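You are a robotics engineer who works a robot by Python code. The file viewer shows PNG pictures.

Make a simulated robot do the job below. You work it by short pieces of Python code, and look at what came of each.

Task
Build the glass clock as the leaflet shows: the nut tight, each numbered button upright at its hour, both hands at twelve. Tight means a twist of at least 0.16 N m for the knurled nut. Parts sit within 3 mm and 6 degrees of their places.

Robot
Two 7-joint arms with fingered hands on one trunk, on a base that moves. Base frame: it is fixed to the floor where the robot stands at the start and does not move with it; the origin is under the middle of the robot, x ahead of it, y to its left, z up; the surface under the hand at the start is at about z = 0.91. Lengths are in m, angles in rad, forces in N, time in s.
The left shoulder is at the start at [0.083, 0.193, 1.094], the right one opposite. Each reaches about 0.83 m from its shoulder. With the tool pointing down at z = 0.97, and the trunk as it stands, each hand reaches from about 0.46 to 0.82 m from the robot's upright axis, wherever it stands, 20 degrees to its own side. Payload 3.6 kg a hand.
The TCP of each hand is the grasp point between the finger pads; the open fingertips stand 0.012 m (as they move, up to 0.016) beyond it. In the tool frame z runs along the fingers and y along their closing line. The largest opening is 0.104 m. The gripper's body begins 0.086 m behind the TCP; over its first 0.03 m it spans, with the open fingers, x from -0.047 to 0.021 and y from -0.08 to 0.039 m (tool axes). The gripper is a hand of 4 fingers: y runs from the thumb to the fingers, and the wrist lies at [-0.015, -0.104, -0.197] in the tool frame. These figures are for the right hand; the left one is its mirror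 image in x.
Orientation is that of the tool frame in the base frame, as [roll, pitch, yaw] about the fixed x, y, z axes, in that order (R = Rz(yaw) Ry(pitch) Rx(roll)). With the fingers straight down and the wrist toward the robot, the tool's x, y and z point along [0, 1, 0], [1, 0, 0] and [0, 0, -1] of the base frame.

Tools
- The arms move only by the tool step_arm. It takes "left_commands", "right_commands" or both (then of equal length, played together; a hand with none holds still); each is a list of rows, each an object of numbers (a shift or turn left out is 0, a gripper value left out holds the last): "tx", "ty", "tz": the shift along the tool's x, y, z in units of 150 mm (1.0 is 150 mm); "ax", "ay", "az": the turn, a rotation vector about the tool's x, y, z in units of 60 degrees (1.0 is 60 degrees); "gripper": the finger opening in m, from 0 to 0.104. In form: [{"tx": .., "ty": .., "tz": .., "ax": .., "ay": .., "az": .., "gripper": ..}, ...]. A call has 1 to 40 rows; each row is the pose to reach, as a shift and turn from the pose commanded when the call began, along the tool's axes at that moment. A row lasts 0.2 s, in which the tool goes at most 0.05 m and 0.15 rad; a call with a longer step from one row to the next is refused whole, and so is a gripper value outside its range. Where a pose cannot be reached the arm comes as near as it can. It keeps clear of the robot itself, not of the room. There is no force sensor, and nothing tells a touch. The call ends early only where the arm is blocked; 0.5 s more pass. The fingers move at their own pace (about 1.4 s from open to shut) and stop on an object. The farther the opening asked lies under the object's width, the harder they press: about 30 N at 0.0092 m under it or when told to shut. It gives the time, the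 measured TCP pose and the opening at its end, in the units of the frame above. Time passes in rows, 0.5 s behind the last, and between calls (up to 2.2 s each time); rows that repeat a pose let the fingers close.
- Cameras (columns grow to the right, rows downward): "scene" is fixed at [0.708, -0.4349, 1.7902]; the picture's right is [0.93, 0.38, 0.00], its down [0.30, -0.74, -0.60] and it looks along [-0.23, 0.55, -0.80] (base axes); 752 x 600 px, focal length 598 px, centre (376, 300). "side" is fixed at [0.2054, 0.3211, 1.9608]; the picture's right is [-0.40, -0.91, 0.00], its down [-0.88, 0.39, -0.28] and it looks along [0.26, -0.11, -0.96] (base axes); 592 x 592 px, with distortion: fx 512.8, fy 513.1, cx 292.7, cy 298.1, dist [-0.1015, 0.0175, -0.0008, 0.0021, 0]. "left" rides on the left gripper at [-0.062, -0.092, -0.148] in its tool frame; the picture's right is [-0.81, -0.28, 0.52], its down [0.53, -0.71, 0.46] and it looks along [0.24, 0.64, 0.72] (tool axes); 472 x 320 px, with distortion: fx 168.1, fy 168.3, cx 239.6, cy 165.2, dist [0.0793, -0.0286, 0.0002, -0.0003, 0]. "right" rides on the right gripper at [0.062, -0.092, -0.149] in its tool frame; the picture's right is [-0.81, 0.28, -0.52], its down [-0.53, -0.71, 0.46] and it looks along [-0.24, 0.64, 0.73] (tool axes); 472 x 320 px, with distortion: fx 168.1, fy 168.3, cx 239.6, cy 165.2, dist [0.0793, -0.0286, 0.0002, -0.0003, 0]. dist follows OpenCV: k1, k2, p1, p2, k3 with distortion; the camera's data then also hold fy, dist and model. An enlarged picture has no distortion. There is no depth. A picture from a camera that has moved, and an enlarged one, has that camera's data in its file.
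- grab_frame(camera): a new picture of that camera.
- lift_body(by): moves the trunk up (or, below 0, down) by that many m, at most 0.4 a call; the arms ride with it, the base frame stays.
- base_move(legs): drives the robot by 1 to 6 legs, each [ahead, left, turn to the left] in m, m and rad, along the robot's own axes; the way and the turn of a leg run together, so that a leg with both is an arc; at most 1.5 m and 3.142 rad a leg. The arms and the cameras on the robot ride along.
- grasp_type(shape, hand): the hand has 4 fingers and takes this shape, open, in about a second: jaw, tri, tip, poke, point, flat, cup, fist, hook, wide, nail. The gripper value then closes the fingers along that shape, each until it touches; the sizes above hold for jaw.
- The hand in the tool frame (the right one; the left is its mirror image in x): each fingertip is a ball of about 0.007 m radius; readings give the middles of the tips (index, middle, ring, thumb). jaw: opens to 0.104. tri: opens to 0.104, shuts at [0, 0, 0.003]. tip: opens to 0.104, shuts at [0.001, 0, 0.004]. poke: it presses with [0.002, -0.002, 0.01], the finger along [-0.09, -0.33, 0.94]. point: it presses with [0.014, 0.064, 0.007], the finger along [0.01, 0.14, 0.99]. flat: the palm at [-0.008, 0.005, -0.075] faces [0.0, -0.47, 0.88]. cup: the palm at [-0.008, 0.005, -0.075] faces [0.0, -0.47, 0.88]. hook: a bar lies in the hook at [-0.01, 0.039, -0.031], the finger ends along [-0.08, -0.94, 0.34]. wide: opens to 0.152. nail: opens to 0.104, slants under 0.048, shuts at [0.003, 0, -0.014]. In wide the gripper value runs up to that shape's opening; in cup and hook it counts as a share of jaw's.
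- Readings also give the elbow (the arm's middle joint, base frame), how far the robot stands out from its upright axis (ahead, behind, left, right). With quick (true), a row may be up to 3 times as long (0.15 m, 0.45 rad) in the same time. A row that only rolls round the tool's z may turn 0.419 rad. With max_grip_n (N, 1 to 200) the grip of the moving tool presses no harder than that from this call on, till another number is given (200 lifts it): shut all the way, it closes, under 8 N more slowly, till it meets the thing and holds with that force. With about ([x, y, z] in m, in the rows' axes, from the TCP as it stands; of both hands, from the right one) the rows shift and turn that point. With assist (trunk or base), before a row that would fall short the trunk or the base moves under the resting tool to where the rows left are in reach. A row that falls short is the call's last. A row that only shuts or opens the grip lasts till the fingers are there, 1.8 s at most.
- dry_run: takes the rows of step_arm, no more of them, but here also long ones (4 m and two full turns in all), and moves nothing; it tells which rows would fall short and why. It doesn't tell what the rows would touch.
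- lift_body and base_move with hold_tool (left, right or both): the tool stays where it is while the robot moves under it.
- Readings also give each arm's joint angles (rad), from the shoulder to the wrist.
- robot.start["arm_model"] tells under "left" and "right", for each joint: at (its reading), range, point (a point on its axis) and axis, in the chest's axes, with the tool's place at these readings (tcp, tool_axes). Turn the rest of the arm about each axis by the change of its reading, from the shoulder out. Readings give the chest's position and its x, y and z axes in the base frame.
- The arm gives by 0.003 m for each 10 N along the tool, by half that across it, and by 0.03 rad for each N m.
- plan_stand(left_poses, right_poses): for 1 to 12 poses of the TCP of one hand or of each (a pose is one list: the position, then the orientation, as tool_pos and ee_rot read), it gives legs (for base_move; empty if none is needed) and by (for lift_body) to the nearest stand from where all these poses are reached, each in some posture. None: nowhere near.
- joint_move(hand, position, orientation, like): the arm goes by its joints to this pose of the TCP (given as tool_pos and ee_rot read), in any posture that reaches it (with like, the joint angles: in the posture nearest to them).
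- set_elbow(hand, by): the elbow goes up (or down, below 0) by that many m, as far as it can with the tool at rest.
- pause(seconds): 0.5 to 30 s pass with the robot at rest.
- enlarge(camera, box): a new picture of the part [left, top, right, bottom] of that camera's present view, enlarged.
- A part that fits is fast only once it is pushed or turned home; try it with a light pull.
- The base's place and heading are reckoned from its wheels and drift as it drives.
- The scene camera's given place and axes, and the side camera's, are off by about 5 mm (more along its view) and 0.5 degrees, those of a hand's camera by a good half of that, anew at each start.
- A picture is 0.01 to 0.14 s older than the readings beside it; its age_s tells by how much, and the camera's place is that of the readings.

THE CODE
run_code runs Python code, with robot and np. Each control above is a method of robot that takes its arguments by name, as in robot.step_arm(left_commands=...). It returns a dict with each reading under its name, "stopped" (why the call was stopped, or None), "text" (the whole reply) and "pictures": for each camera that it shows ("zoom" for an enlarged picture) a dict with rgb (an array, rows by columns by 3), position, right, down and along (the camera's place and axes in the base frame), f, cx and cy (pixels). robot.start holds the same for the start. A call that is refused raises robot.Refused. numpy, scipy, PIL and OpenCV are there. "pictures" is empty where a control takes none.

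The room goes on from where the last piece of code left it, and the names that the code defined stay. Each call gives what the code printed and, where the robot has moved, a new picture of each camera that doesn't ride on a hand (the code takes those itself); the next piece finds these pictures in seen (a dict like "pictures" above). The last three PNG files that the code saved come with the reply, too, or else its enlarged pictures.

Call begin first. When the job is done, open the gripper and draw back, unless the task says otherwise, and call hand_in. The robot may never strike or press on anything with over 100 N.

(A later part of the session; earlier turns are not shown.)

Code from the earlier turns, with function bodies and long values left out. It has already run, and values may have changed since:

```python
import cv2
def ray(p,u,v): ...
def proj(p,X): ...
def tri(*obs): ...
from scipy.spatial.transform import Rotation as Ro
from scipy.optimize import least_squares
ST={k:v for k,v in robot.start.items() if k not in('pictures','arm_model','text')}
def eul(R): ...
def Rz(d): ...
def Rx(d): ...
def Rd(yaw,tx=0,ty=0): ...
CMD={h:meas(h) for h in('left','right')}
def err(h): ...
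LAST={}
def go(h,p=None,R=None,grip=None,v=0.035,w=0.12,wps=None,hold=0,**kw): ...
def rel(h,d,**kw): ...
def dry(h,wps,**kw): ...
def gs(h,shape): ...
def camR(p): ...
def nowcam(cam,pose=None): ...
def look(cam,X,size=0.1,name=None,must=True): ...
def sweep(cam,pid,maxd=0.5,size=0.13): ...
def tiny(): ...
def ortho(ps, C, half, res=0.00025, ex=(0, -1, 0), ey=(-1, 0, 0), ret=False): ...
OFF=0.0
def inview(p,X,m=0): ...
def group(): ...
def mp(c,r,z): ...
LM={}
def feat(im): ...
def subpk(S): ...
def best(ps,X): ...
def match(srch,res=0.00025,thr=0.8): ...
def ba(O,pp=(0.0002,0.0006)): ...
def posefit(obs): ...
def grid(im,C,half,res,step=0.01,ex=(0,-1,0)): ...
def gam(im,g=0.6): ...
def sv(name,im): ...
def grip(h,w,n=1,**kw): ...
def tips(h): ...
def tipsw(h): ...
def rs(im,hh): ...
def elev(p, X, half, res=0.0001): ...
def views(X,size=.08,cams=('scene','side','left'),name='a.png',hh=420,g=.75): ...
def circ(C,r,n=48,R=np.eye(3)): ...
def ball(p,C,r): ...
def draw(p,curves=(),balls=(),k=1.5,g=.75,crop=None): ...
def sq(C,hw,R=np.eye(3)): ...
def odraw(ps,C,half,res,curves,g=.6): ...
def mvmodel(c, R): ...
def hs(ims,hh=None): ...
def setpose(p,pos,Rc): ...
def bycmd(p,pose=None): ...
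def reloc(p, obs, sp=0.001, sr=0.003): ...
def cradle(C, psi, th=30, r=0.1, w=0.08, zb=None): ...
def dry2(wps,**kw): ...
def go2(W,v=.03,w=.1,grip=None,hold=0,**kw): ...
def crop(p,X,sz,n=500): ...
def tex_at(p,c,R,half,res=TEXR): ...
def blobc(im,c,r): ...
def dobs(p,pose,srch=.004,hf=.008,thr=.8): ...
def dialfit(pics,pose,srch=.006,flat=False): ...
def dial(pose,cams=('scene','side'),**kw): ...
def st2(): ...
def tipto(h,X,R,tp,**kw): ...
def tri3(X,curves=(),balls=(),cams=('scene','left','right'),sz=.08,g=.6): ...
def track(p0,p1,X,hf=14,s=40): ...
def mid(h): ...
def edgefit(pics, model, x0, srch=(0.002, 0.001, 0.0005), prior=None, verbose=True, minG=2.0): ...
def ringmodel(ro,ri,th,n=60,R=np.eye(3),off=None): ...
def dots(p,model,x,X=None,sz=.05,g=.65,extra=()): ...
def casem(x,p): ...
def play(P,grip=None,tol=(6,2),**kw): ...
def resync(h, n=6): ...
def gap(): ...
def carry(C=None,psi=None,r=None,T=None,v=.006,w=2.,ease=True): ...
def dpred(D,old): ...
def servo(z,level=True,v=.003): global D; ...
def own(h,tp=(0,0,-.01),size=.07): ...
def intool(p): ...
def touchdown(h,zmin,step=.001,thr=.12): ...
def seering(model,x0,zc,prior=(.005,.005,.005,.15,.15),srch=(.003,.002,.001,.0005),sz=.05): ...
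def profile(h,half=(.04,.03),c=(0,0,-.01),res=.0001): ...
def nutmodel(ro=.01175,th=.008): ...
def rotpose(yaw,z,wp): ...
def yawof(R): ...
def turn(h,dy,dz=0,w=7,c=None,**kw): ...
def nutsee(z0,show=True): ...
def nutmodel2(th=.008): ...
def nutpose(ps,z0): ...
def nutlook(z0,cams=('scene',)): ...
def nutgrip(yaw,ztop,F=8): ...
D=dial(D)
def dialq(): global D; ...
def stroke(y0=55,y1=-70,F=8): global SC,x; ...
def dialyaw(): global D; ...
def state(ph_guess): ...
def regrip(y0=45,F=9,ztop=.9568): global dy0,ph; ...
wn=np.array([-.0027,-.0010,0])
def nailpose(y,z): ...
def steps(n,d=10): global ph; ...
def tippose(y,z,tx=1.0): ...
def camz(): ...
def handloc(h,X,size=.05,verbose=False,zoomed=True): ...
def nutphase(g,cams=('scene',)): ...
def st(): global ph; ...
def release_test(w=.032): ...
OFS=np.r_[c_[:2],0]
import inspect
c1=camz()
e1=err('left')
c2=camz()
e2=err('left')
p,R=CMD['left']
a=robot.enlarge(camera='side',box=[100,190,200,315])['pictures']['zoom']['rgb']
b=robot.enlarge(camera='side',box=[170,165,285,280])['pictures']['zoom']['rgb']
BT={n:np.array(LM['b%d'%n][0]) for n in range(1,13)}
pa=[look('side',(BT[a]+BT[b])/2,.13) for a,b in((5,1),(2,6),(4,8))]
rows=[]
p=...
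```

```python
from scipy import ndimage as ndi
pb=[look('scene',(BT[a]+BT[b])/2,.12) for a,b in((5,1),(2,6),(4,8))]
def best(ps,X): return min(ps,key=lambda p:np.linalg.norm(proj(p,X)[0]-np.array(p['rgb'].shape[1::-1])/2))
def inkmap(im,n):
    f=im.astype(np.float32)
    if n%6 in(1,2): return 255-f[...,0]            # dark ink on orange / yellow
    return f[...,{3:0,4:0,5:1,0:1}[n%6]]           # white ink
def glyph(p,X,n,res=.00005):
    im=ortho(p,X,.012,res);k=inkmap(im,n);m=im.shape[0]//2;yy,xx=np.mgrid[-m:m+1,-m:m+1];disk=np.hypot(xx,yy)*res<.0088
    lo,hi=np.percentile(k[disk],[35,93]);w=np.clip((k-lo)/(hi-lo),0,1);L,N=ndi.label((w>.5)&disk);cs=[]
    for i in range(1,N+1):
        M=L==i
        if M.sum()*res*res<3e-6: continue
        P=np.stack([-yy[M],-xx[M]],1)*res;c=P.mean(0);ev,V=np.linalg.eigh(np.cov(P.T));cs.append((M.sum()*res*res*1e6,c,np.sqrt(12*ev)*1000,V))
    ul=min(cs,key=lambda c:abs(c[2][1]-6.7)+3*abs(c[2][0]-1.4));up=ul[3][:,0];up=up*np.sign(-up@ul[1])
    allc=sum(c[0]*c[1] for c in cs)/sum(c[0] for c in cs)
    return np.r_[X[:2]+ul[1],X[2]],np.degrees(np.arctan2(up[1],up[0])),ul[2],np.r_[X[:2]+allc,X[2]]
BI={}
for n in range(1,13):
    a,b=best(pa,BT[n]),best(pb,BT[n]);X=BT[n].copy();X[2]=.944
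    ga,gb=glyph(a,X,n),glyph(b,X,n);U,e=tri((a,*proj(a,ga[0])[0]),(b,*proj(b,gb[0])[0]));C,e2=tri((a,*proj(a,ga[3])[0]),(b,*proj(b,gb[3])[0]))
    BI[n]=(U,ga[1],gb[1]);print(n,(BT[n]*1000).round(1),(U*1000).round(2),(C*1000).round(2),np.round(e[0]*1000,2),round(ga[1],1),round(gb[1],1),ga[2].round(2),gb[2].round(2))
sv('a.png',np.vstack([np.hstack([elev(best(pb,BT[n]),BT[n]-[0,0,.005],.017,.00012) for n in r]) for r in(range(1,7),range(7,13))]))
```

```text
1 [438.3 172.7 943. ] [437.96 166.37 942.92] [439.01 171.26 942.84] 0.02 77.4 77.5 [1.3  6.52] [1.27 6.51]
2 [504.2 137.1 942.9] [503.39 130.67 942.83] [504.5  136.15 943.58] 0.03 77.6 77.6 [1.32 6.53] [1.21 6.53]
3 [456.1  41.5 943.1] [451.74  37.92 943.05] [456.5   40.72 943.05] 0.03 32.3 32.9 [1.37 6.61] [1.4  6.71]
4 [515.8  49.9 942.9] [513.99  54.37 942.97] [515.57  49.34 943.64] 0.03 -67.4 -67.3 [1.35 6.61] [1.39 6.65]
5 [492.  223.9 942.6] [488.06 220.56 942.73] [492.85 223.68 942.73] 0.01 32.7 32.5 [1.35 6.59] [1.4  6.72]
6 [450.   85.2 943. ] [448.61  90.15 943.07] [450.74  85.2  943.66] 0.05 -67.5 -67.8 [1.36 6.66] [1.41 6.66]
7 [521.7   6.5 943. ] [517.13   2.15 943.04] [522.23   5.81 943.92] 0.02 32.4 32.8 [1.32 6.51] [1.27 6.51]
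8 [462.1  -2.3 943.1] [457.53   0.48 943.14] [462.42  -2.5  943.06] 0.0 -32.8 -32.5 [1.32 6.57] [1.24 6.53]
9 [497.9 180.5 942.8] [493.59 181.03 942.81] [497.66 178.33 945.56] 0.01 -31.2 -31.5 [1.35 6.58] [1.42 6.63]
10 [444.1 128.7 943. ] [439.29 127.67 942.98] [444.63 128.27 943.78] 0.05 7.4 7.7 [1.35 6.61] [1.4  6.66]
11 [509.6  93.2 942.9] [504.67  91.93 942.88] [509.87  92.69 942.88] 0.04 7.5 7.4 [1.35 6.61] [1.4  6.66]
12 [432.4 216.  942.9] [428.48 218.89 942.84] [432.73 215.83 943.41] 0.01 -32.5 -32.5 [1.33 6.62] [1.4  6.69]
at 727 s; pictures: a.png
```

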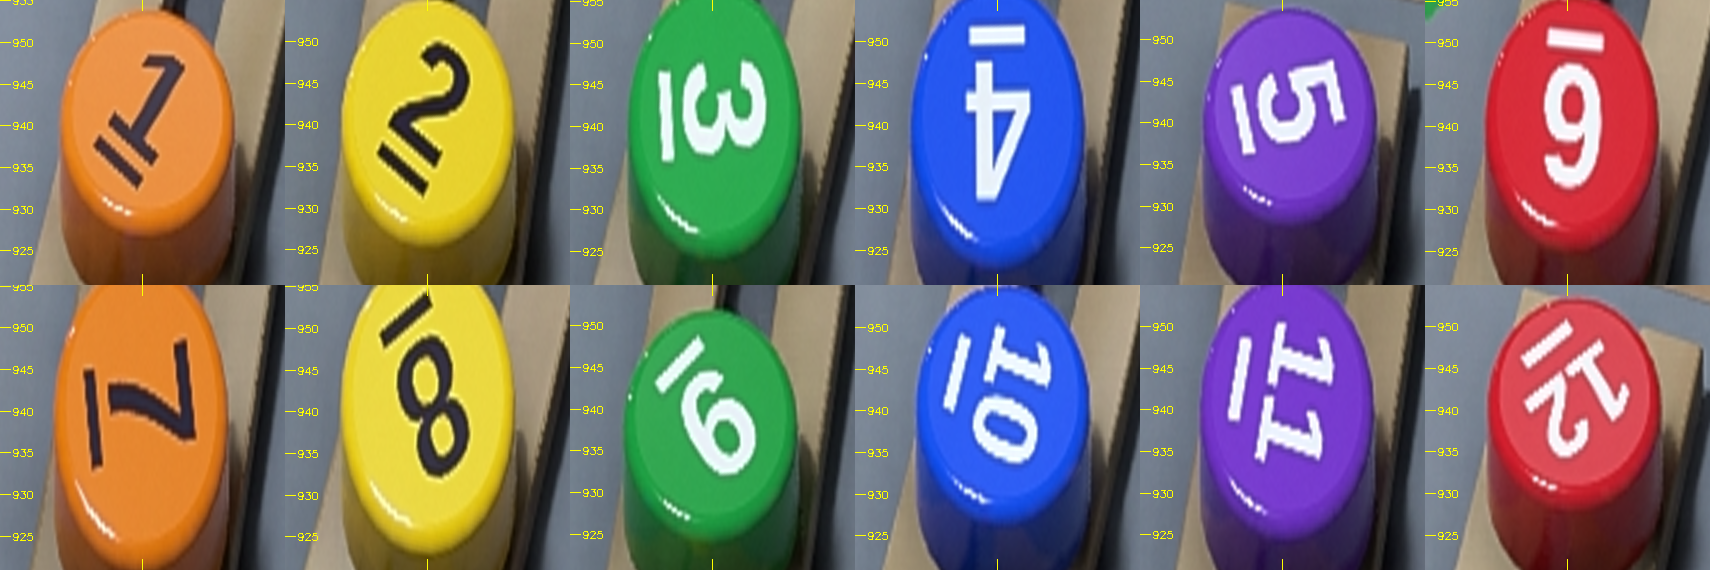

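```python
def ul2c(U,a,d): return U+d*np.array([np.cos(np.radians(a)),np.sin(np.radians(a)),0])
def btnmodel(r,h=.0095,e=.001):
    t=np.linspace(0,2*np.pi,48,endpoint=False);e0=np.stack([np.cos(t),np.sin(t),0*t],1);t0=np.stack([-np.sin(t),np.cos(t),0*t],1)
    def m(x,p):
        near=(e0@(p['position']-x[:3])>0)[:,None];return x[:3]+x[3]*e0-[0,0,1]*np.where(near,x[4],x[5]),t0
    return m
for n in(1,5,8,11):
    U,a,_=BI[n];C=ul2c(U,a,.0056);ps=[best(pa,C),best(pb,C)]
    x=edgefit(ps,btnmodel(.0102),np.r_[C,.0102,.0095,.0007],srch=(.001,.0005,.0004),prior=np.array([.002,.002,.00005,.001,.002,.001]));d=x[:3]-U
    print(n,(Rz(-a)@d*1000).round(2))
sv('a.png',hs([dots(p,btnmodel(.0102),x,sz=.035) for p in ps]))
print(robot.start['left_joint angles'] if 'left_joint angles' in robot.start else robot.start.keys());print([j['range'] for j in robot.start['arm_model']['left']['joints']] if 'joints' in robot.start['arm_model']['left'] else robot.start['arm_model']['left'].keys())
PY={1:50,2:55,3:-5,4:-30,5:45,6:-35,7:30,8:-40,9:25,10:45,11:25,12:-65}
def hole(n): a=np.radians(-30*n);return D[0]+D[1]@np.array([.066*np.cos(a),.066*np.sin(a),0])
for n in range(1,13):
    U,a,_=BI[n];C=ul2c(U,a,.0056);y=PY[n];y2=y-2-a
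    t=dry('left',[(C+[0,0,.06],Rd(y)),(np.r_[C[:2],.923],Rd(y)),(C+[0,0,.06],Rd(y)),(hole(n)+[0,0,.05],Rd(y2)),(np.r_[hole(n)[:2],.935],Rd(y2))]);print(n,y,round(y2),t[:300])
```

```text
fit [439.16 172.09 942.91  10.3   11.44   0.96] inliers 0.92 of 92
1 [ 5.84  0.08 -0.  ]
   fit [492.93 223.71 942.72  10.31  11.42   1.02] inliers 0.94 of 94
5 [ 5.8   0.02 -0.  ]
   fit [462.4   -2.63 943.14  10.27  11.68   0.99] inliers 0.88 of 93
8 [ 5.78  0.02 -0.  ]
   fit [510.43  92.68 942.88  10.28  11.51   1.01] inliers 0.92 of 93
11 [ 5.81 -0.01 -0.  ]
[2.368, 1.248, -0.737, 2.061, 1.658, -2.011, 0.777]
dict_keys(['at', 'range', 'point', 'axis', 'slides', 'tcp', 'tool_axes'])
1 50 -29 every row is in reach
left fingertips at the last pose, as now bent (base frame): [[0.515, 0.326, 0.931], [0.499, 0.345, 0.982], [0.504, 0.361, 0.99], [0.48, 0.346, 0.932]]
2 55 -25 every row is in reach
left fingertips at the last pose, as now bent (base frame): [[0.49, 0.304, 0.931], [0.473, 0.322, 0.982], [0.477, 0.338, 0.99], [0.454, 0.321, 0.932]]
3 -5 -39 every row is in reach
left fingertips at the last pose, as now bent (base frame): [[0.455, 0.293, 0.931], [0.443, 0.314, 0.982], [0.45, 0.329, 0.99], [0.424, 0.318, 0.932]]
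4 -30 35 every row is in reach
left fingertips at the last pose, as now bent (base frame): [[0.423, 0.326, 0.931], [0.399, 0.32, 0.982], [0.387, 0.331, 0.99], [0.39, 0.303, 0.932]]
5 45 10 every row is in reach
left fingertips at the last pose, as now bent (base frame): [[0.403, 0.343, 0.931], [0.378, 0.348, 0.982], [0.373, 0.363, 0.99], [0.363, 0.336, 0.932]]
6 -35 30 every row is in reach
left fingertips at the last pose, as now bent (base frame): [[0.393, 0.383, 0.931], [0.368, 0.379, 0.982], [0.358, 0.391, 0.99], [0.358, 0.362, 0.932]]
7 30 -4 every row is in reach
left fingertips at the last pose, as now bent (base frame): [[0.405, 0.404, 0.931], [0.383, 0.415, 0.982], [0.381, 0.431, 0.99], [0.365, 0.407, 0.932]]
8 -40 -9 every row is in reach
left fingertips at the last pose, as now bent (base frame): [[0.43, 0.426, 0.931], [0.409, 0.439, 0.982], [0.409, 0.455, 0.99], [0.391, 0.432, 0.932]]
9 25 54 every row is in reach
left fingertips at the last pose, as now bent (base frame): [[0.456, 0.452, 0.931], [0.435, 0.439, 0.982], [0.42, 0.446, 0.99], [0.432, 0.42, 0.932]]
10 45 36 every row is in reach
left fingertips at the last pose, as now bent (base frame): [[0.493, 0.438, 0.931], [0.469, 0.432, 0.982], [0.457, 0.443, 0.99], [0.46, 0.414, 0.932]]
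11 25 15 every row is in reach
left fingertips at the last pose, as now bent (base frame): [[0.519, 0.407, 0.931], [0.494, 0.409, 0.982], [0.487, 0.424, 0.99], [0.48, 0.396, 0.932]]
12 -65 -34 every row is in reach
left fingertips at the last pose, as now bent (base frame): [[0.524, 0.358, 0.931], [0.51, 0.378, 0.982], [0.517, 0.393, 0.99], [0.491, 0.38, 0.932]]
at 727 s; pictures: scene, side, a.png
```

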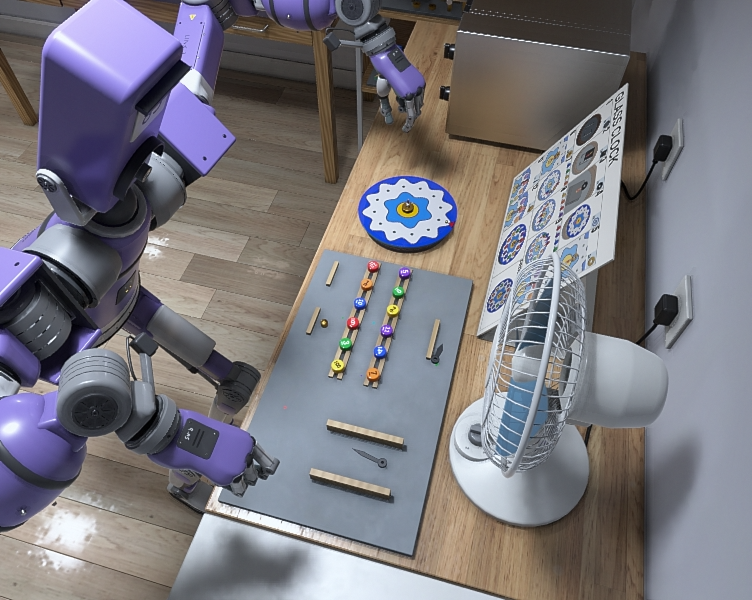

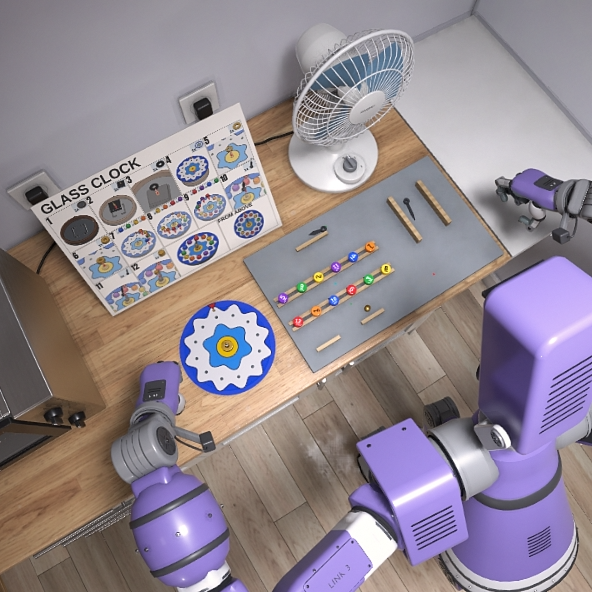

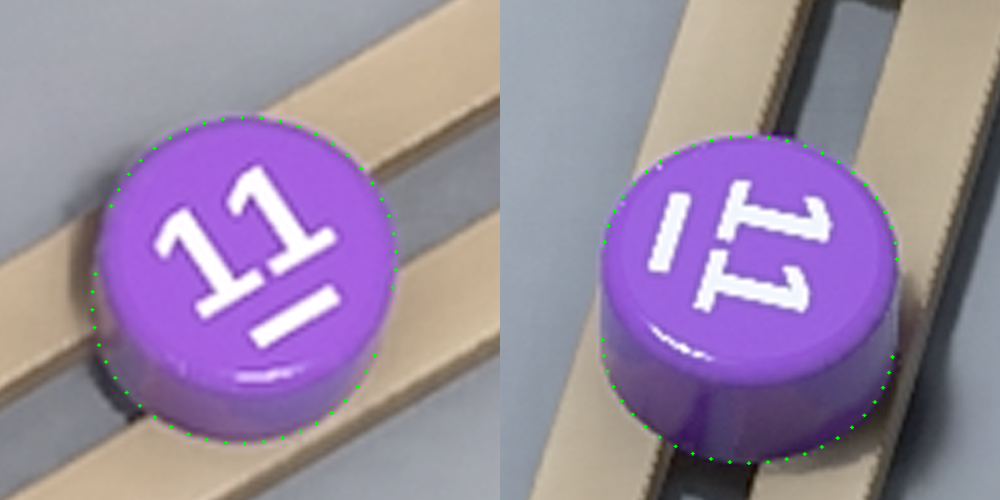

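```python
BP={n:(ul2c(BI[n][0],BI[n][1],.0058),Rz((BI[n][1]+BI[n][2])/2)) for n in BI}
TR=.0001
def face(p,C,R,half,res=TR): return ortho(p,C,half,res,ex=-R[:,1],ey=-R[:,0])
TB={}
for n in BP:
    k=inkmap(face(best(pa,BP[n][0]),*BP[n],.0095),n);m=95;yy,xx=np.mgrid[-m:m+1,-m:m+1];DISK=np.hypot(xx,yy)*TR<.0086
    lo,hi=np.percentile(k[DISK],[35,93]);TB[n]=(np.clip((k-lo)/(hi-lo),0,1)*DISK).astype(np.float32)
def inkn(im,n):
    # ink strength relative to the button's own colour; 0 where the colour is not the button's
    f=im.astype(np.float32)+1;r,g,b=f[...,0],f[...,1],f[...,2]
    return inkmap(im,n)
def btnfit(n,ps,C0,R0_,srch=.003,angs=(0,),prior=(.003,.003,.003,.08,.08,.3),verbose=True):
    T=TB[n];obs=[];C=np.array(C0,float);R=R0_;sc=[]
    if srch:
        res=[]
        for a in angs:
            Ra=R0_@Rz(a);o=[]
            for p in ps:
                k=inkmap(face(p,C,Ra,.0075+srch),n);k=k-cv2.GaussianBlur(k,(0,0),12);t=(T-cv2.GaussianBlur(T,(0,0),12))[20:-20,20:-20]
                S=cv2.matchTemplate(k,t,cv2.TM_CCOEFF_NORMED);u,v,mx=subpk(S);s=(S.shape[0]-1)/2
                o.append((mx,C-Ra[:,1]*(u-s)*TR-Ra[:,0]*(v-s)*TR))
            res.append((sum(q[0] for q in o),a,o))
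        _,a,o=max(res,key=lambda q:q[0]);R=R0_@Rz(a);sc=[round(q[0],2) for q in o];good=[(p,*proj(p,q[1])[0]) for p,q in zip(ps,o) if q[0]>.4]
        if len(good)>1: C=tri(*good)[0]
        elif good: C=[q[1] for q in o if q[0]>.4][0]
        ps=[g[0] for g in good] or ps
    m=95;yy,xx=np.mgrid[-m:m+1:2,-m:m+1:2];M=np.hypot(xx,yy)*TR<.0082;P=np.stack([-yy[M]*TR,-xx[M]*TR,0*xx[M]],1);x=np.zeros(6);Cs=np.array(C0,float)
    for bl in(.00025,.00012):
        t=cv2.GaussianBlur(T,(0,0),bl/TR)[::2,::2][M];Ks=[];AB=[]
        for p in ps:
            s=bl*p['f']/((C-p['position'])@p['along'])*.8;K=cv2.GaussianBlur(inkmap(p['rgb'],n),(0,0),s);Ks.append(K)
        def samp(x,p,K):
            uv=proj(p,C+x[:3]+P@(Ro.from_rotvec(x[3:6]).as_matrix()@R).T);return ndi.map_coordinates(K,[uv[:,1]+OFF,uv[:,0]+OFF],order=1,mode='nearest')
        for p,K in zip(ps,Ks):
            v=samp(x,p,K);lo=np.median(v[t<.1]);hi=np.median(v[t>.8]);AB.append((lo,hi))
        def f(x):
            e=[((samp(x,p,K)-ab[0])/max(ab[1]-ab[0],20)*np.median(t[t>.8])-t)/.15 for p,K,ab in zip(ps,Ks,AB)]
            return np.r_[np.concatenate(e),5*np.r_[C+x[:3]-Cs,x[3:]]/np.array(prior)]
        s=least_squares(f,x,loss='cauchy',x_scale=[.001]*3+[.1]*3,diff_step=None,max_nfev=25);x=s.x
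    C=C+x[:3];R=Ro.from_rotvec(x[3:6]).as_matrix()@R;r=np.abs(s.fun[:-6]).reshape(len(ps),-1)
    if verbose: print('   btn',n,(C*1000).round(2),np.degrees(eul(R)).round(1),'match',sc,'inl',(r<1.5).mean(1).round(2))
    return C,R
def bshow(ps,C,R,n,extra=(),sz=.05):
    cs,_=cv2.findContours((TB[n]>.5).astype(np.uint8),cv2.RETR_LIST,cv2.CHAIN_APPROX_NONE);out=[]
    for p in ps:
        q=crop(p,C-[0,0,.007],sz);im=draw(q,extra,k=1,g=.75)
        Ps=[np.stack([-(c[::6,0,1]-95)*TR,-(c[::6,0,0]-95)*TR,0*c[::6,0,0]],1) for c in cs]+[circ((0,0,-.0009),.0103),circ((0,0,-.0116),.0103)]
        for u,v in proj(q,C+np.vstack(Ps)@R.T): cv2.circle(im,(int(u*16),int(v*16)),14,(0,255,0),-1,cv2.LINE_AA,4)
        out.append(im)
    return hs(out)
C,R=btnfit(1,[best(pa,BP[1][0]),best(pb,BP[1][0])],BP[1][0]+[.001,-.001,.001],BP[1][1]@Rz(4),angs=(-6,-3,0,3,6));print(BP[1][0])
gs('left','nail');grip('left',.032,max_grip_n=8)
print(wn,OFS);OFS=np.array([0,.001,-.0005])
def over(X,y,z,tp=None): R=Rd(y);return np.r_[X[:2],z]-OFS-np.r_[(R@wn)[:2],0],R
go('left',wps=[(np.array([.43,.30,1.04]),Rd(20)),over(BP[1][0],50,.99),over(BP[1][0],50,.95)])
ps=[look('scene',BP[1][0],.06),bycmd(look('left',BP[1][0],.06))]
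C,R=btnfit(1,ps[1:],*BP[1],prior=(.003,.003,.0001,.01,.01,.1));print(tips('left').round(4),err('left'))
sv('a.png',bshow(ps,*BP[1],1,sz=.07))
```

```text
btn 1 [439.25 172.03 942.9 ] [-0.4  0.5 77.4] match [0.98, 0.97] inl [1.   0.99]
[0.4392 0.172  0.9429]
[-0.0027 -0.001   0.    ] [-0.0001  0.0019  0.    ]
   btn 1 [440.07 169.35 942.92] [-0.1  0.6 77.9] match [0.86] inl [0.48]
[[-0.0021  0.0227 -0.0139]
 [ 0.0093 -0.0042 -0.0464]
 [ 0.0242 -0.0068 -0.055 ]
 [-0.0005 -0.0249 -0.0145]] (array([-1.0068,  1.0659,  1.8   ]), array([ 0.0767, -0.1395, -0.1982]))
at 733 s; pictures: scene, side, a.png
```

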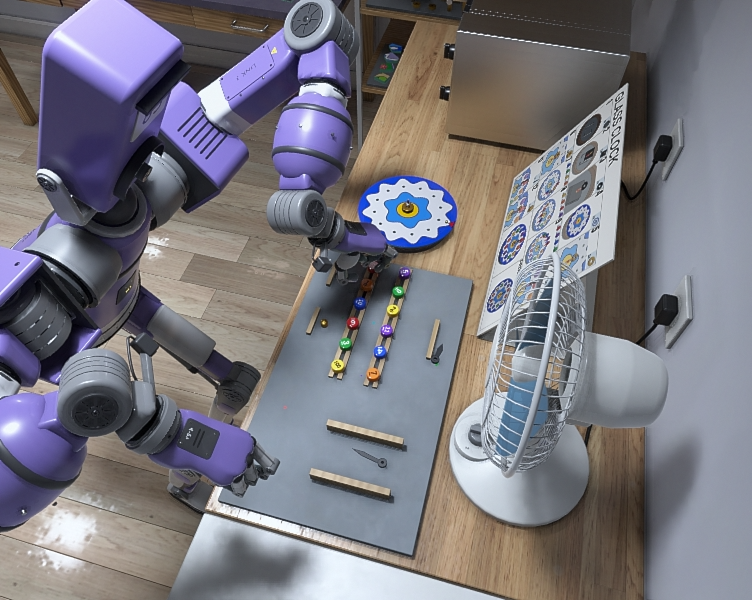

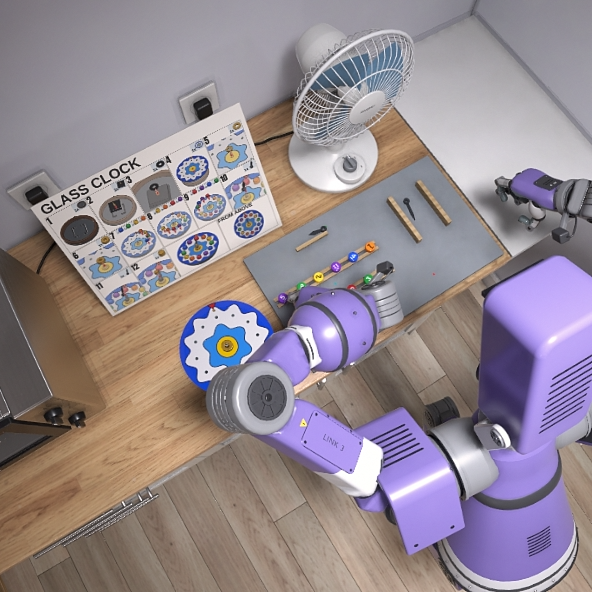

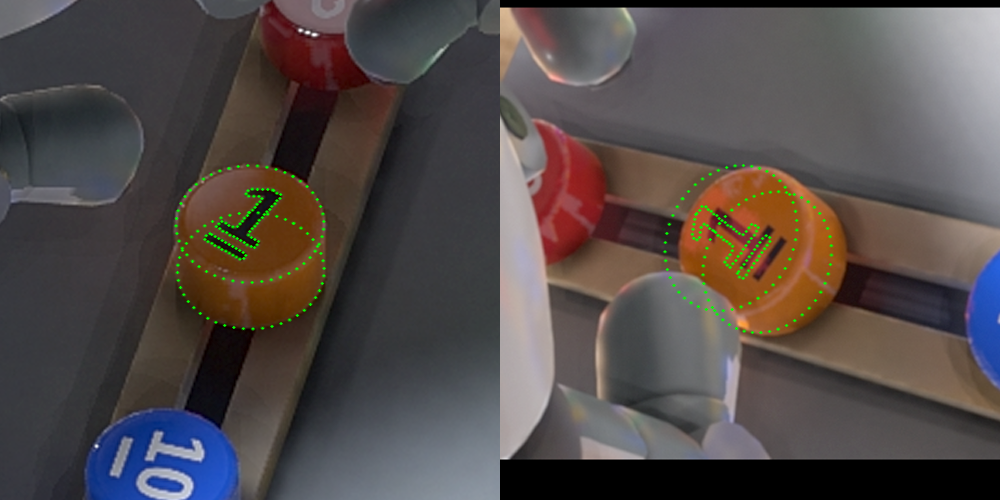

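```python
LEFT=set(range(1,13))
def bmatch(n,p,C,R,srch=.006):
    T=TB[n];k=inkmap(face(p,C,R,.0075+srch),n);k=k-cv2.GaussianBlur(k,(0,0),12);t=(T-cv2.GaussianBlur(T,(0,0),12))[20:-20,20:-20]
    S=cv2.matchTemplate(k,t,cv2.TM_CCOEFF_NORMED);u,v,mx=subpk(S);s=(S.shape[0]-1)/2
    return mx,C-R[:,1]*(u-s)*TR-R[:,0]*(v-s)*TR
def railloc(h='left',k=6,skip=(),verbose=True):
    p0=CMD[h][0];ob=[];ref=None
    for n in sorted(LEFT-set(skip),key=lambda n:np.linalg.norm(BP[n][0]-p0))[:k+3]:
        p=look(h,BP[n][0],.05,must=False)
        if p is None: continue
        p=bycmd(p);mx,X=bmatch(n,p,*BP[n])
        if mx<.7: continue
        if ref is None: ref=p
        ob.append((BP[n][0],*proj(ref,X)[0],n))
        if len(ob)>=k: break
    if not ob: print('no landmarks');return np.r_[err(h)[0]/1000,0,0,0]
    e=err(h)[0]/1000+np.array([0,.0005,-.0005]);c0=ref['position']-p0
    def f(x):
        Rr=Ro.from_rotvec(x[3:]).as_matrix();q=setpose(ref,p0+x[:3]+Rr@c0,Rr@camR(ref));r=[]
        for X,u,v,n in ob:
            o,d=ray(q,u,v);r.append(np.cross(X-o,d/np.linalg.norm(d))/.0002)
        return np.r_[np.concatenate(r),(x[:3]-e)/.001,x[3:]/.004]
    x=least_squares(f,np.r_[e,0,0,0],loss='soft_l1',x_scale=.001).x
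    if verbose: print('   railloc',[o[3] for o in ob],(x[:3]*1000).round(2),np.degrees(x[3:]).round(2),'reading',err(h)[0].round(1))
    return x
c_=railloc();OFS=c_[:3].copy()
go('left',*over(BP[1][0],50,.935),v=.008);c_=railloc()
ps=[look('scene',BP[1][0],.06),bycmd(look('left',BP[1][0],.06))];sv('a.png',bshow(ps,*BP[1],1,sz=.07))
```

```text
   railloc [1, 10, 9, 5, 2, 6] [-0.61  1.8   0.85] [-0.03  0.08 -0.19] reading [-1.   1.1  1.8]
   railloc [1, 10, 9, 5, 2, 6] [-0.22  1.77  0.52] [-0.02  0.05 -0.18] reading [-1.1  2.3  0.6]
at 734 s; pictures: scene, side, a.png
```

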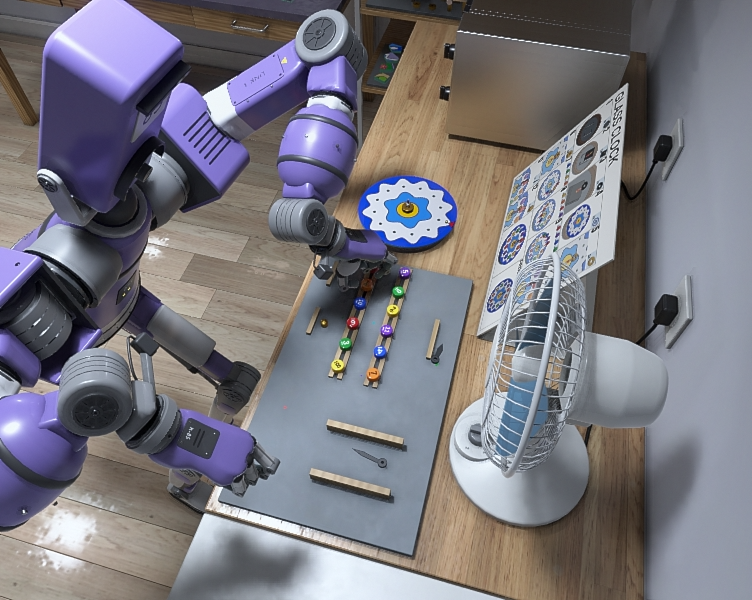

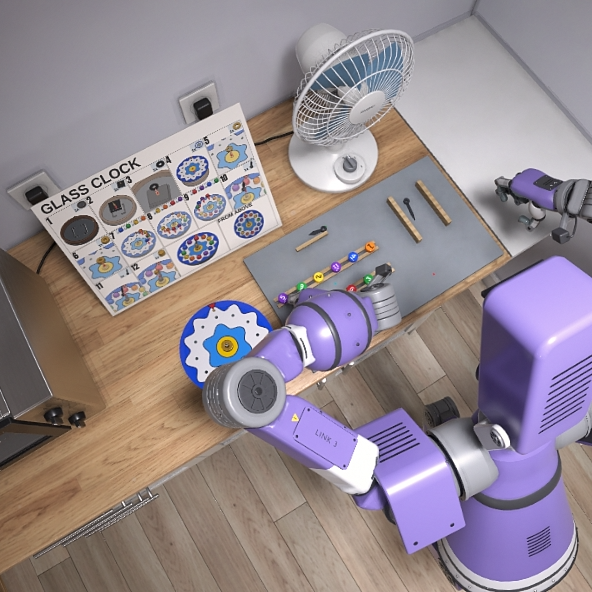

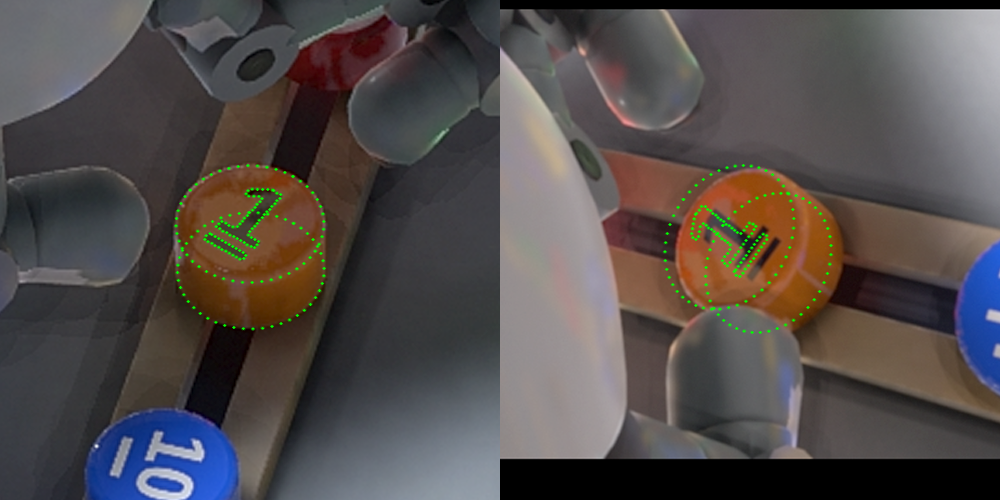

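```python
OFS=c_[:3].copy();go('left',*over(BP[1][0],50,.9212),v=.005)
def locpic(h,X,corr,size=.05):
    p=bycmd(look(h,X,size));Rr=Ro.from_rotvec(corr[3:]).as_matrix();p0=CMD[h][0];return setpose(p,p0+corr[:3]+Rr@(p['position']-p0),Rr@camR(p))
def truepose(h,corr): return CMD[h][0]+corr[:3],Ro.from_rotvec(corr[3:]).as_matrix()@CMD[h][1]
c_=railloc(skip=[1]);im0=bshow([look('scene',BP[1][0],.06),locpic('left',BP[1][0],c_)],*BP[1],1)
grip('left',0,n=3,max_grip_n=8);print(tips('left')[[0,3]].round(4),ST['left_grip_width'])
c_=railloc(skip=[1]);ps=[look('scene',BP[1][0],.06),locpic('left',BP[1][0],c_)];C,R=btnfit(1,ps,*BP[1],angs=(-6,0,6));im1=bshow(ps,C,R,1)
sv('a.png',np.vstack([im0,im1]))
```

```text
railloc [10, 9, 5, 2, 6, 11] [0.12 1.29 0.34] [ 0.03  0.08 -0.19] reading [-0.8  1.1  1.2]
[[-0.0032  0.0142 -0.013 ]
 [-0.0024 -0.0168 -0.0148]] 0.015
   railloc [10, 9, 5, 2, 6, 11] [0.05 1.31 0.96] [ 0.04  0.04 -0.21] reading [-0.8  1.1  1.2]
   btn 1 [439.16 170.75 942.98] [ 0.4  0.8 77.4] match [0.89, 0.9] inl [0.71 0.83]
at 737 s; pictures: scene, side, a.png
```

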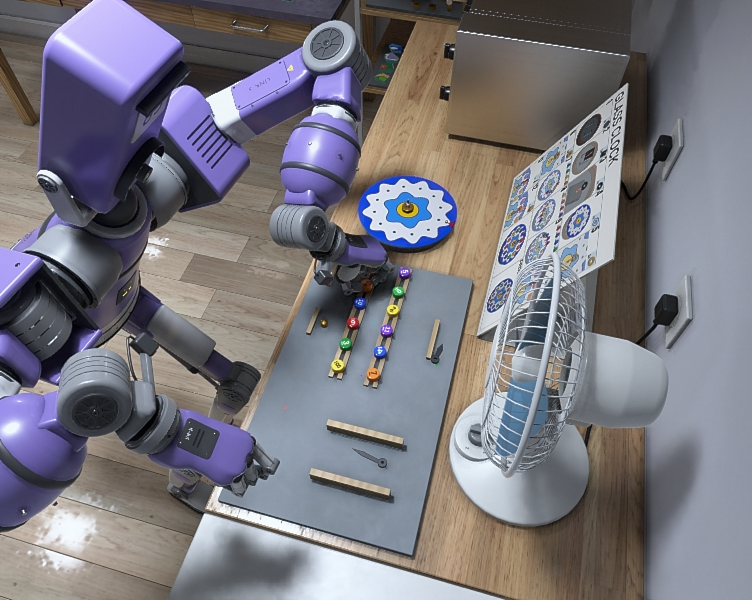

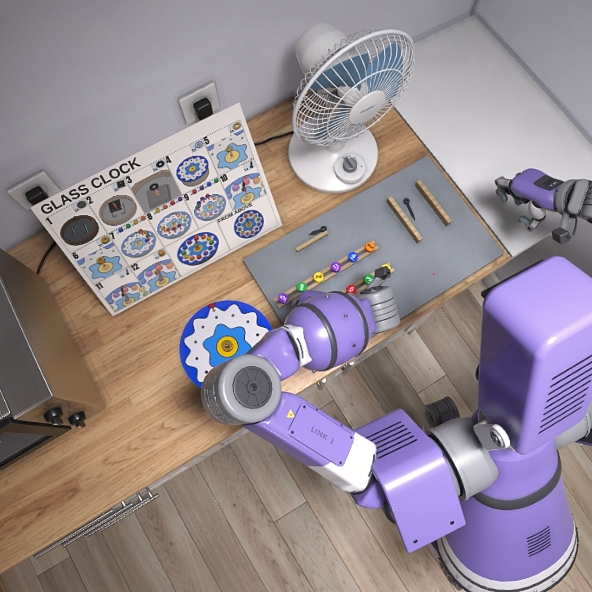

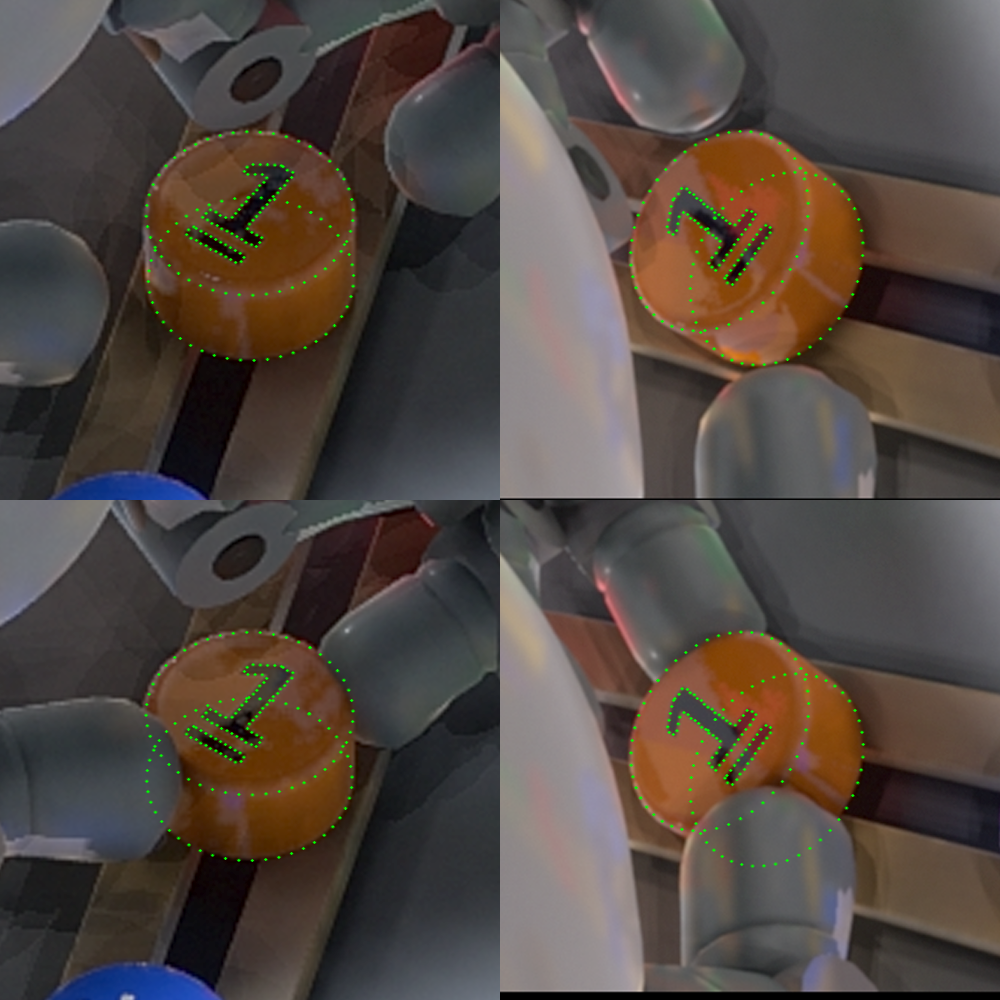

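```python
def inhand(h,C,R,corr):
    p,Rh=truepose(h,corr);return Rh.T@(C-p),Rh.T@R
def held(h,corr):
    p,Rh=truepose(h,corr);return p+Rh@GB[0],Rh@GB[1]
def posefor(C,R):
    Rh=R@GB[1].T;return C-Rh@GB[0]-OFS,Rh
GB=inhand('left',C,R,c_);print(GB[0].round(4),np.degrees(eul(R)))
rel('left',[0,0,.012],v=.003);rel('left',[0,0,.035],v=.008);LEFT.discard(1)
C,R=held('left',c_);ps=[look('scene',C,.06),locpic('left',C,c_)];C,R=btnfit(1,ps,C,R,angs=(-6,0,6));im0=bshow(ps,C,R,1)
RUP=Rz(yawof0:=np.degrees(eul(D[1])[2]))
go('left',wps=[posefor(hole(1)+[0,0,.05],RUP)],v=.02,w=.1)
go('left',*posefor(hole(1)+[0,0,.03],RUP),v=.008)
def seebtn(n,**kw):
    global GB
    C,R=held('left',np.r_[OFS,0,0,0]);q=handloc('left',C-[0,0,.005],.05);c=q['corr'];C,R=held('left',c);ps=[look('scene',C,.05),q]
    C,R=btnfit(n,ps,C,R,**kw);GB=inhand('left',C,R,c);LAST['ps']=ps;LAST['corr']=c
    d=D[1].T@(C-R[:,2]*.0116-hole(n));print('   base vs hole',(d*1000).round(2),'rot',np.degrees(eul(D[1].T@R)).round(1),'corr',(c[:3]*1000).round(1),'in hand',(GB[0]*1000).round(1))
    LAST['im']=bshow(ps,C,R,n,extra=[circ(hole(n),.0032)]);return C,R
C,R=seebtn(1,angs=(-6,0,6));sv('a.png',np.vstack([im0,LAST['im']]))
```

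```text
[-0.003  -0.0018 -0.0213] [ 0.4184  0.7748 77.3666]
   btn 1 [439.26 171.51 989.12] [ 0.1  1.4 77.8] match [0.93, 0.94] inl [0.87 0.95]
   btn 1 [499.64 333.95 975.97] [-5.8 -0.9 -2.8] match [0.93, 0.94] inl [0.92 0.89]
   base vs hole [ 0.97 -1.6  17.01] rot [-5.7 -1.  -0.8] corr [ 0.5  1.  -1.1] in hand [ -2.6  -1.9 -21.5]
at 743 s; pictures: scene, side, a.png
```

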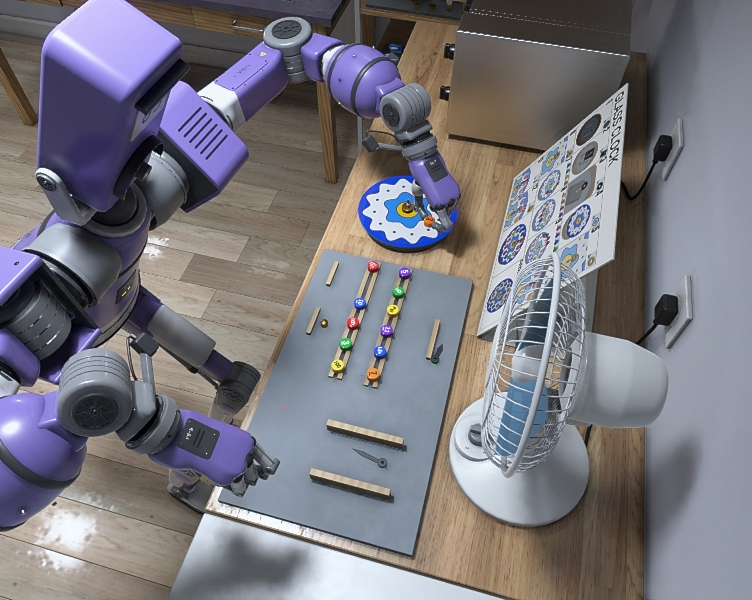

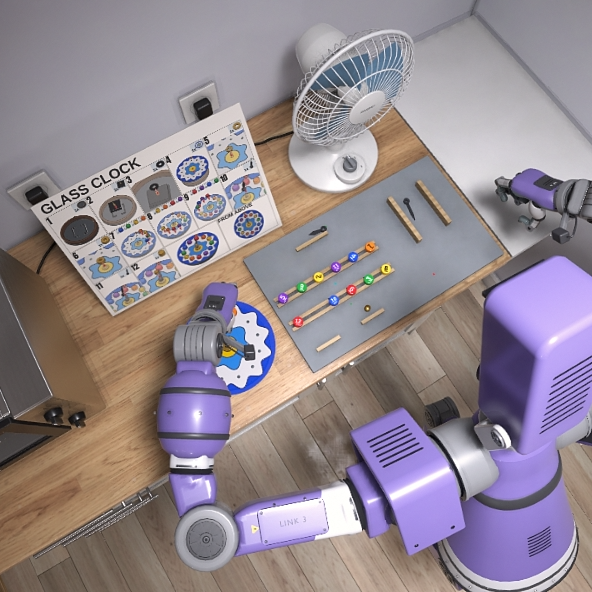

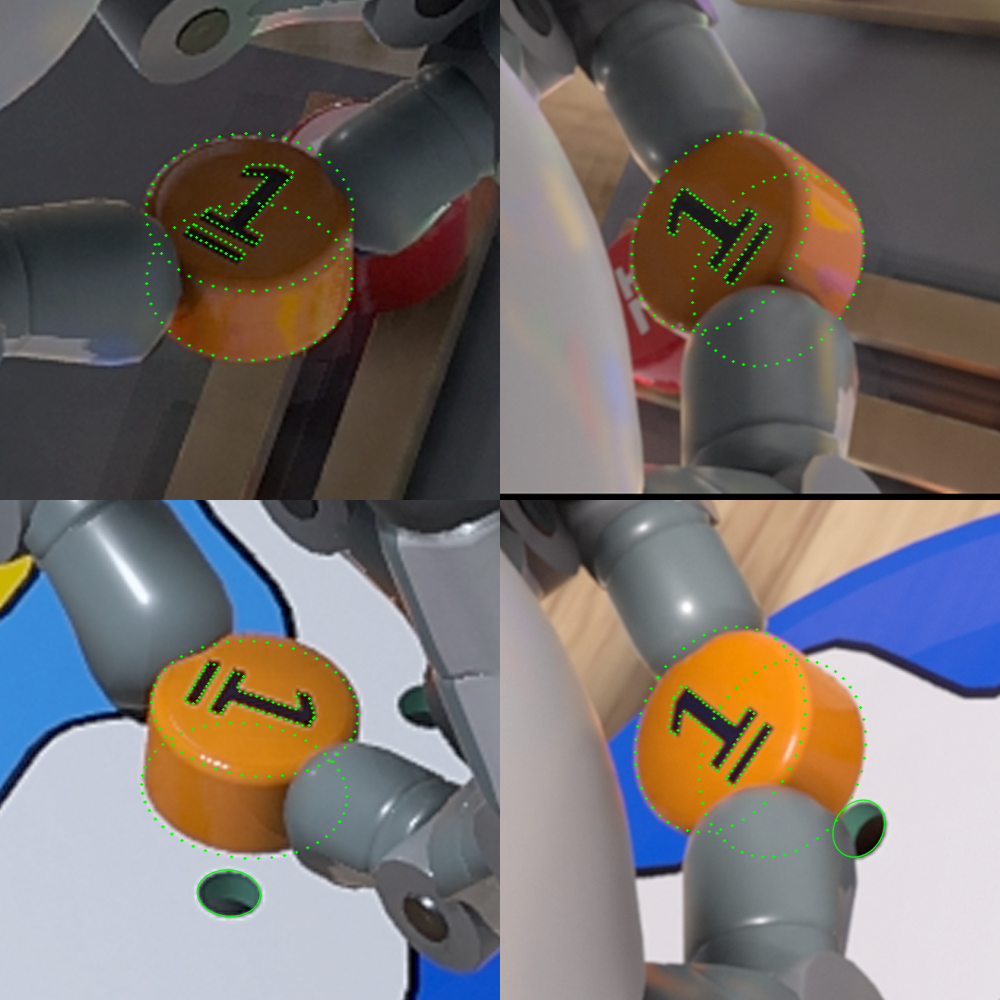

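```python
def silh(C,R,p,r=.0103,h=.0115,e=.001,n=56):
    t=np.linspace(0,2*np.pi,n,endpoint=False);e0=np.stack([np.cos(t),np.sin(t),0*t],1)@R.T;t0=np.stack([-np.sin(t),np.cos(t),0*t],1)@R.T;v=p['position']-C
    near=(e0@v>0)[:,None];X=C+r*e0-R[:,2]*np.where(near,h,e);s=np.cross(R[:,2],v);s/=np.linalg.norm(s)
    Y=np.array([C+k*r*s-R[:,2]*z for k in(-1,1) for z in np.linspace(.002,.0105,8)]);return np.vstack([X,Y]),np.vstack([t0,np.tile(R[:,2],(16,1))])
HUE={1:28,2:52,3:135,4:225,5:272,0:356}
def isbtn(p,uv,n):
    c=np.stack([ndi.map_coordinates(p['rgb'][...,i].astype(float),[uv[:,1],uv[:,0]],order=1,mode='nearest') for i in range(3)],1)
    hsv=cv2.cvtColor(c[None].astype(np.float32)/255,cv2.COLOR_RGB2HSV)[0];return (np.abs((hsv[:,0]-HUE[n%6]+180)%360-180)<25)&(hsv[:,1]>.35)
def btnfit(n,ps,C0,R0_,srch=.003,angs=(0,),prior=(.003,.003,.003,.08,.08,.3),verbose=True):
    T=TB[n];C=np.array(C0,float);R=R0_;sc=[];pall=ps
    if srch:
        res=[]
        for a in angs:
            o=[bmatch(n,p,C,R0_@Rz(a),srch) for p in ps];res.append((sum(q[0] for q in o),a,o))
        _,a,o=max(res,key=lambda q:q[0]);R=R0_@Rz(a);sc=[round(float(q[0]),2) for q in o];good=[(p,*proj(p,q[1])[0]) for p,q in zip(ps,o) if q[0]>.55]
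        if len(good)>1: C=tri(*good)[0]
        elif good: C=[q[1] for q in o if q[0]>.55][0]
        ps=[g[0] for g in good] or ps
    m=95;yy,xx=np.mgrid[-m:m+1:3,-m:m+1:3];M=(np.hypot(xx,yy)*TR<.0082)&(cv2.dilate(T,np.ones((13,13)))[::3,::3]>.5);P=np.stack([-yy[M]*TR,-xx[M]*TR,0*xx[M]],1);x=np.zeros(6);Cs=np.array(C0,float)
    pose=lambda x:(C+x[:3],Ro.from_rotvec(x[3:6]).as_matrix()@R)
    for bl,sr in((.00025,.0012),(.00015,.0006),(.00012,.0004)):
        t=cv2.GaussianBlur(T,(0,0),bl/TR)[::3,::3][M].astype(float);Ks=[];AB=[];OB=[]
        for p in ps:
            s=bl*p['f']/((C-p['position'])@p['along'])*.8;Ks.append(cv2.GaussianBlur(inkmap(p['rgb'],n).astype(float),(0,0),s))
        def samp(x,p,K):
            c,r=pose(x);uv=proj(p,c+P@r.T);return ndi.map_coordinates(K,[uv[:,1]+OFF,uv[:,0]+OFF],order=1,mode='nearest')
        for p,K in zip(ps,Ks):
            v=samp(x,p,K);AB.append((np.median(v[t<.15]),np.median(v[t>.8])))
        for p in pall:
            c,r=pose(x);X,Tn=silh(c,r,p);loc=(X-c)@r;uv=proj(p,X);tt=proj(p,X+Tn*1e-4)-uv;tt/=np.linalg.norm(tt,axis=1)[:,None]+1e-12;nn=np.stack([-tt[:,1],tt[:,0]],1);nn*=np.sign(((uv-uv.mean(0))*nn).sum(1))[:,None]
            k=p['f']/((c-p['position'])@p['along']);L=max(3,int(sr*k));s=np.arange(-L-1,L+1.01,.5);g=cv2.GaussianBlur((255*(p['rgb']/255.)**.7).astype(np.float32),(0,0),1.0)
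            q=(uv[:,None]+s[None,:,None]*nn[:,None]+OFF).astype(np.float32);pr=cv2.remap(g,q[...,0],q[...,1],cv2.INTER_LINEAR,borderMode=cv2.BORDER_REPLICATE)
            d=np.linalg.norm(pr[:,2:]-pr[:,:-2],axis=2);j=d.argmax(1);e=uv+s[1:-1][j][:,None]*nn
            ok=(j>0)&(j<d.shape[1]-1)&(d.max(1)>3)&isbtn(p,e-nn*.0005*k,n);OB.append((loc[ok],e[ok],nn[ok],k))
        def f(x):
            c,r=pose(x);e=[((samp(x,p,K)-ab[0])/max(ab[1]-ab[0],15)*np.median(t[t>.8])-t)/.25 for p,K,ab in zip(ps,Ks,AB)]
            e2=[np.tile(((proj(p,c+o[0]@r.T)-o[1])*o[2]).sum(1)/o[3]/.00012,4) for p,o in zip(pall,OB) if len(o[0])]
            return np.concatenate(e+e2+[5*np.r_[C+x[:3]-Cs,x[3:]]/np.array(prior)])
        s=least_squares(f,x,loss='cauchy',x_scale=[.001]*3+[.1]*3,max_nfev=25);x=s.x
    C,R=pose(x);r=np.abs(s.fun[:len(t)*len(ps)]).reshape(len(ps),-1);r2=np.abs(s.fun[len(t)*len(ps):-6]);LAST['q']=(sc,(r<1.5).mean(1))
    if verbose: print('   btn',n,(C*1000).round(2),np.degrees(eul(R)).round(1),'match',sc,'inl',(r<1.5).mean(1).round(2),'edge %.2f of %d'%((r2<1.5).mean() if len(r2) else 0,len(r2)//4))
    return C,R
btnfit(1,[best(pa,BP[1][0]),best(pb,BP[1][0])],BP[1][0]+[.001,-.001,.001],BP[1][1]@Rz(4)@Rx(3),angs=(-6,-3,0,3,6))
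C,R=seebtn(1,angs=(0,));C,R=seebtn(1,angs=(0,));sv('a.png',LAST['im'])
```

```text
btn 1 [439.24 172.04 942.93] [ 0.6 -0.1 77.4] match [0.98, 0.96] inl [1. 1.] edge 0.93 of 122
   btn 1 [499.65 334.04 975.95] [-2.9 -0.5 -3.1] match [0.94, 0.92] inl [0.98 0.92] edge 0.56 of 108
   base vs hole [ 0.9  -0.91 16.94] rot [-2.7 -0.6 -1. ] corr [ 0.5  1.  -1.1] in hand [ -2.5  -1.9 -21.4]
   btn 1 [499.65 334.05 975.94] [-2.7 -0.3 -3. ] match [0.94, 0.93] inl [0.98 0.92] edge 0.54 of 110
   base vs hole [ 0.87 -0.86 16.93] rot [-2.6 -0.4 -1. ] corr [ 0.5  1.  -1.1] in hand [ -2.5  -2.  -21.4]
at 743 s; pictures: a.png
```

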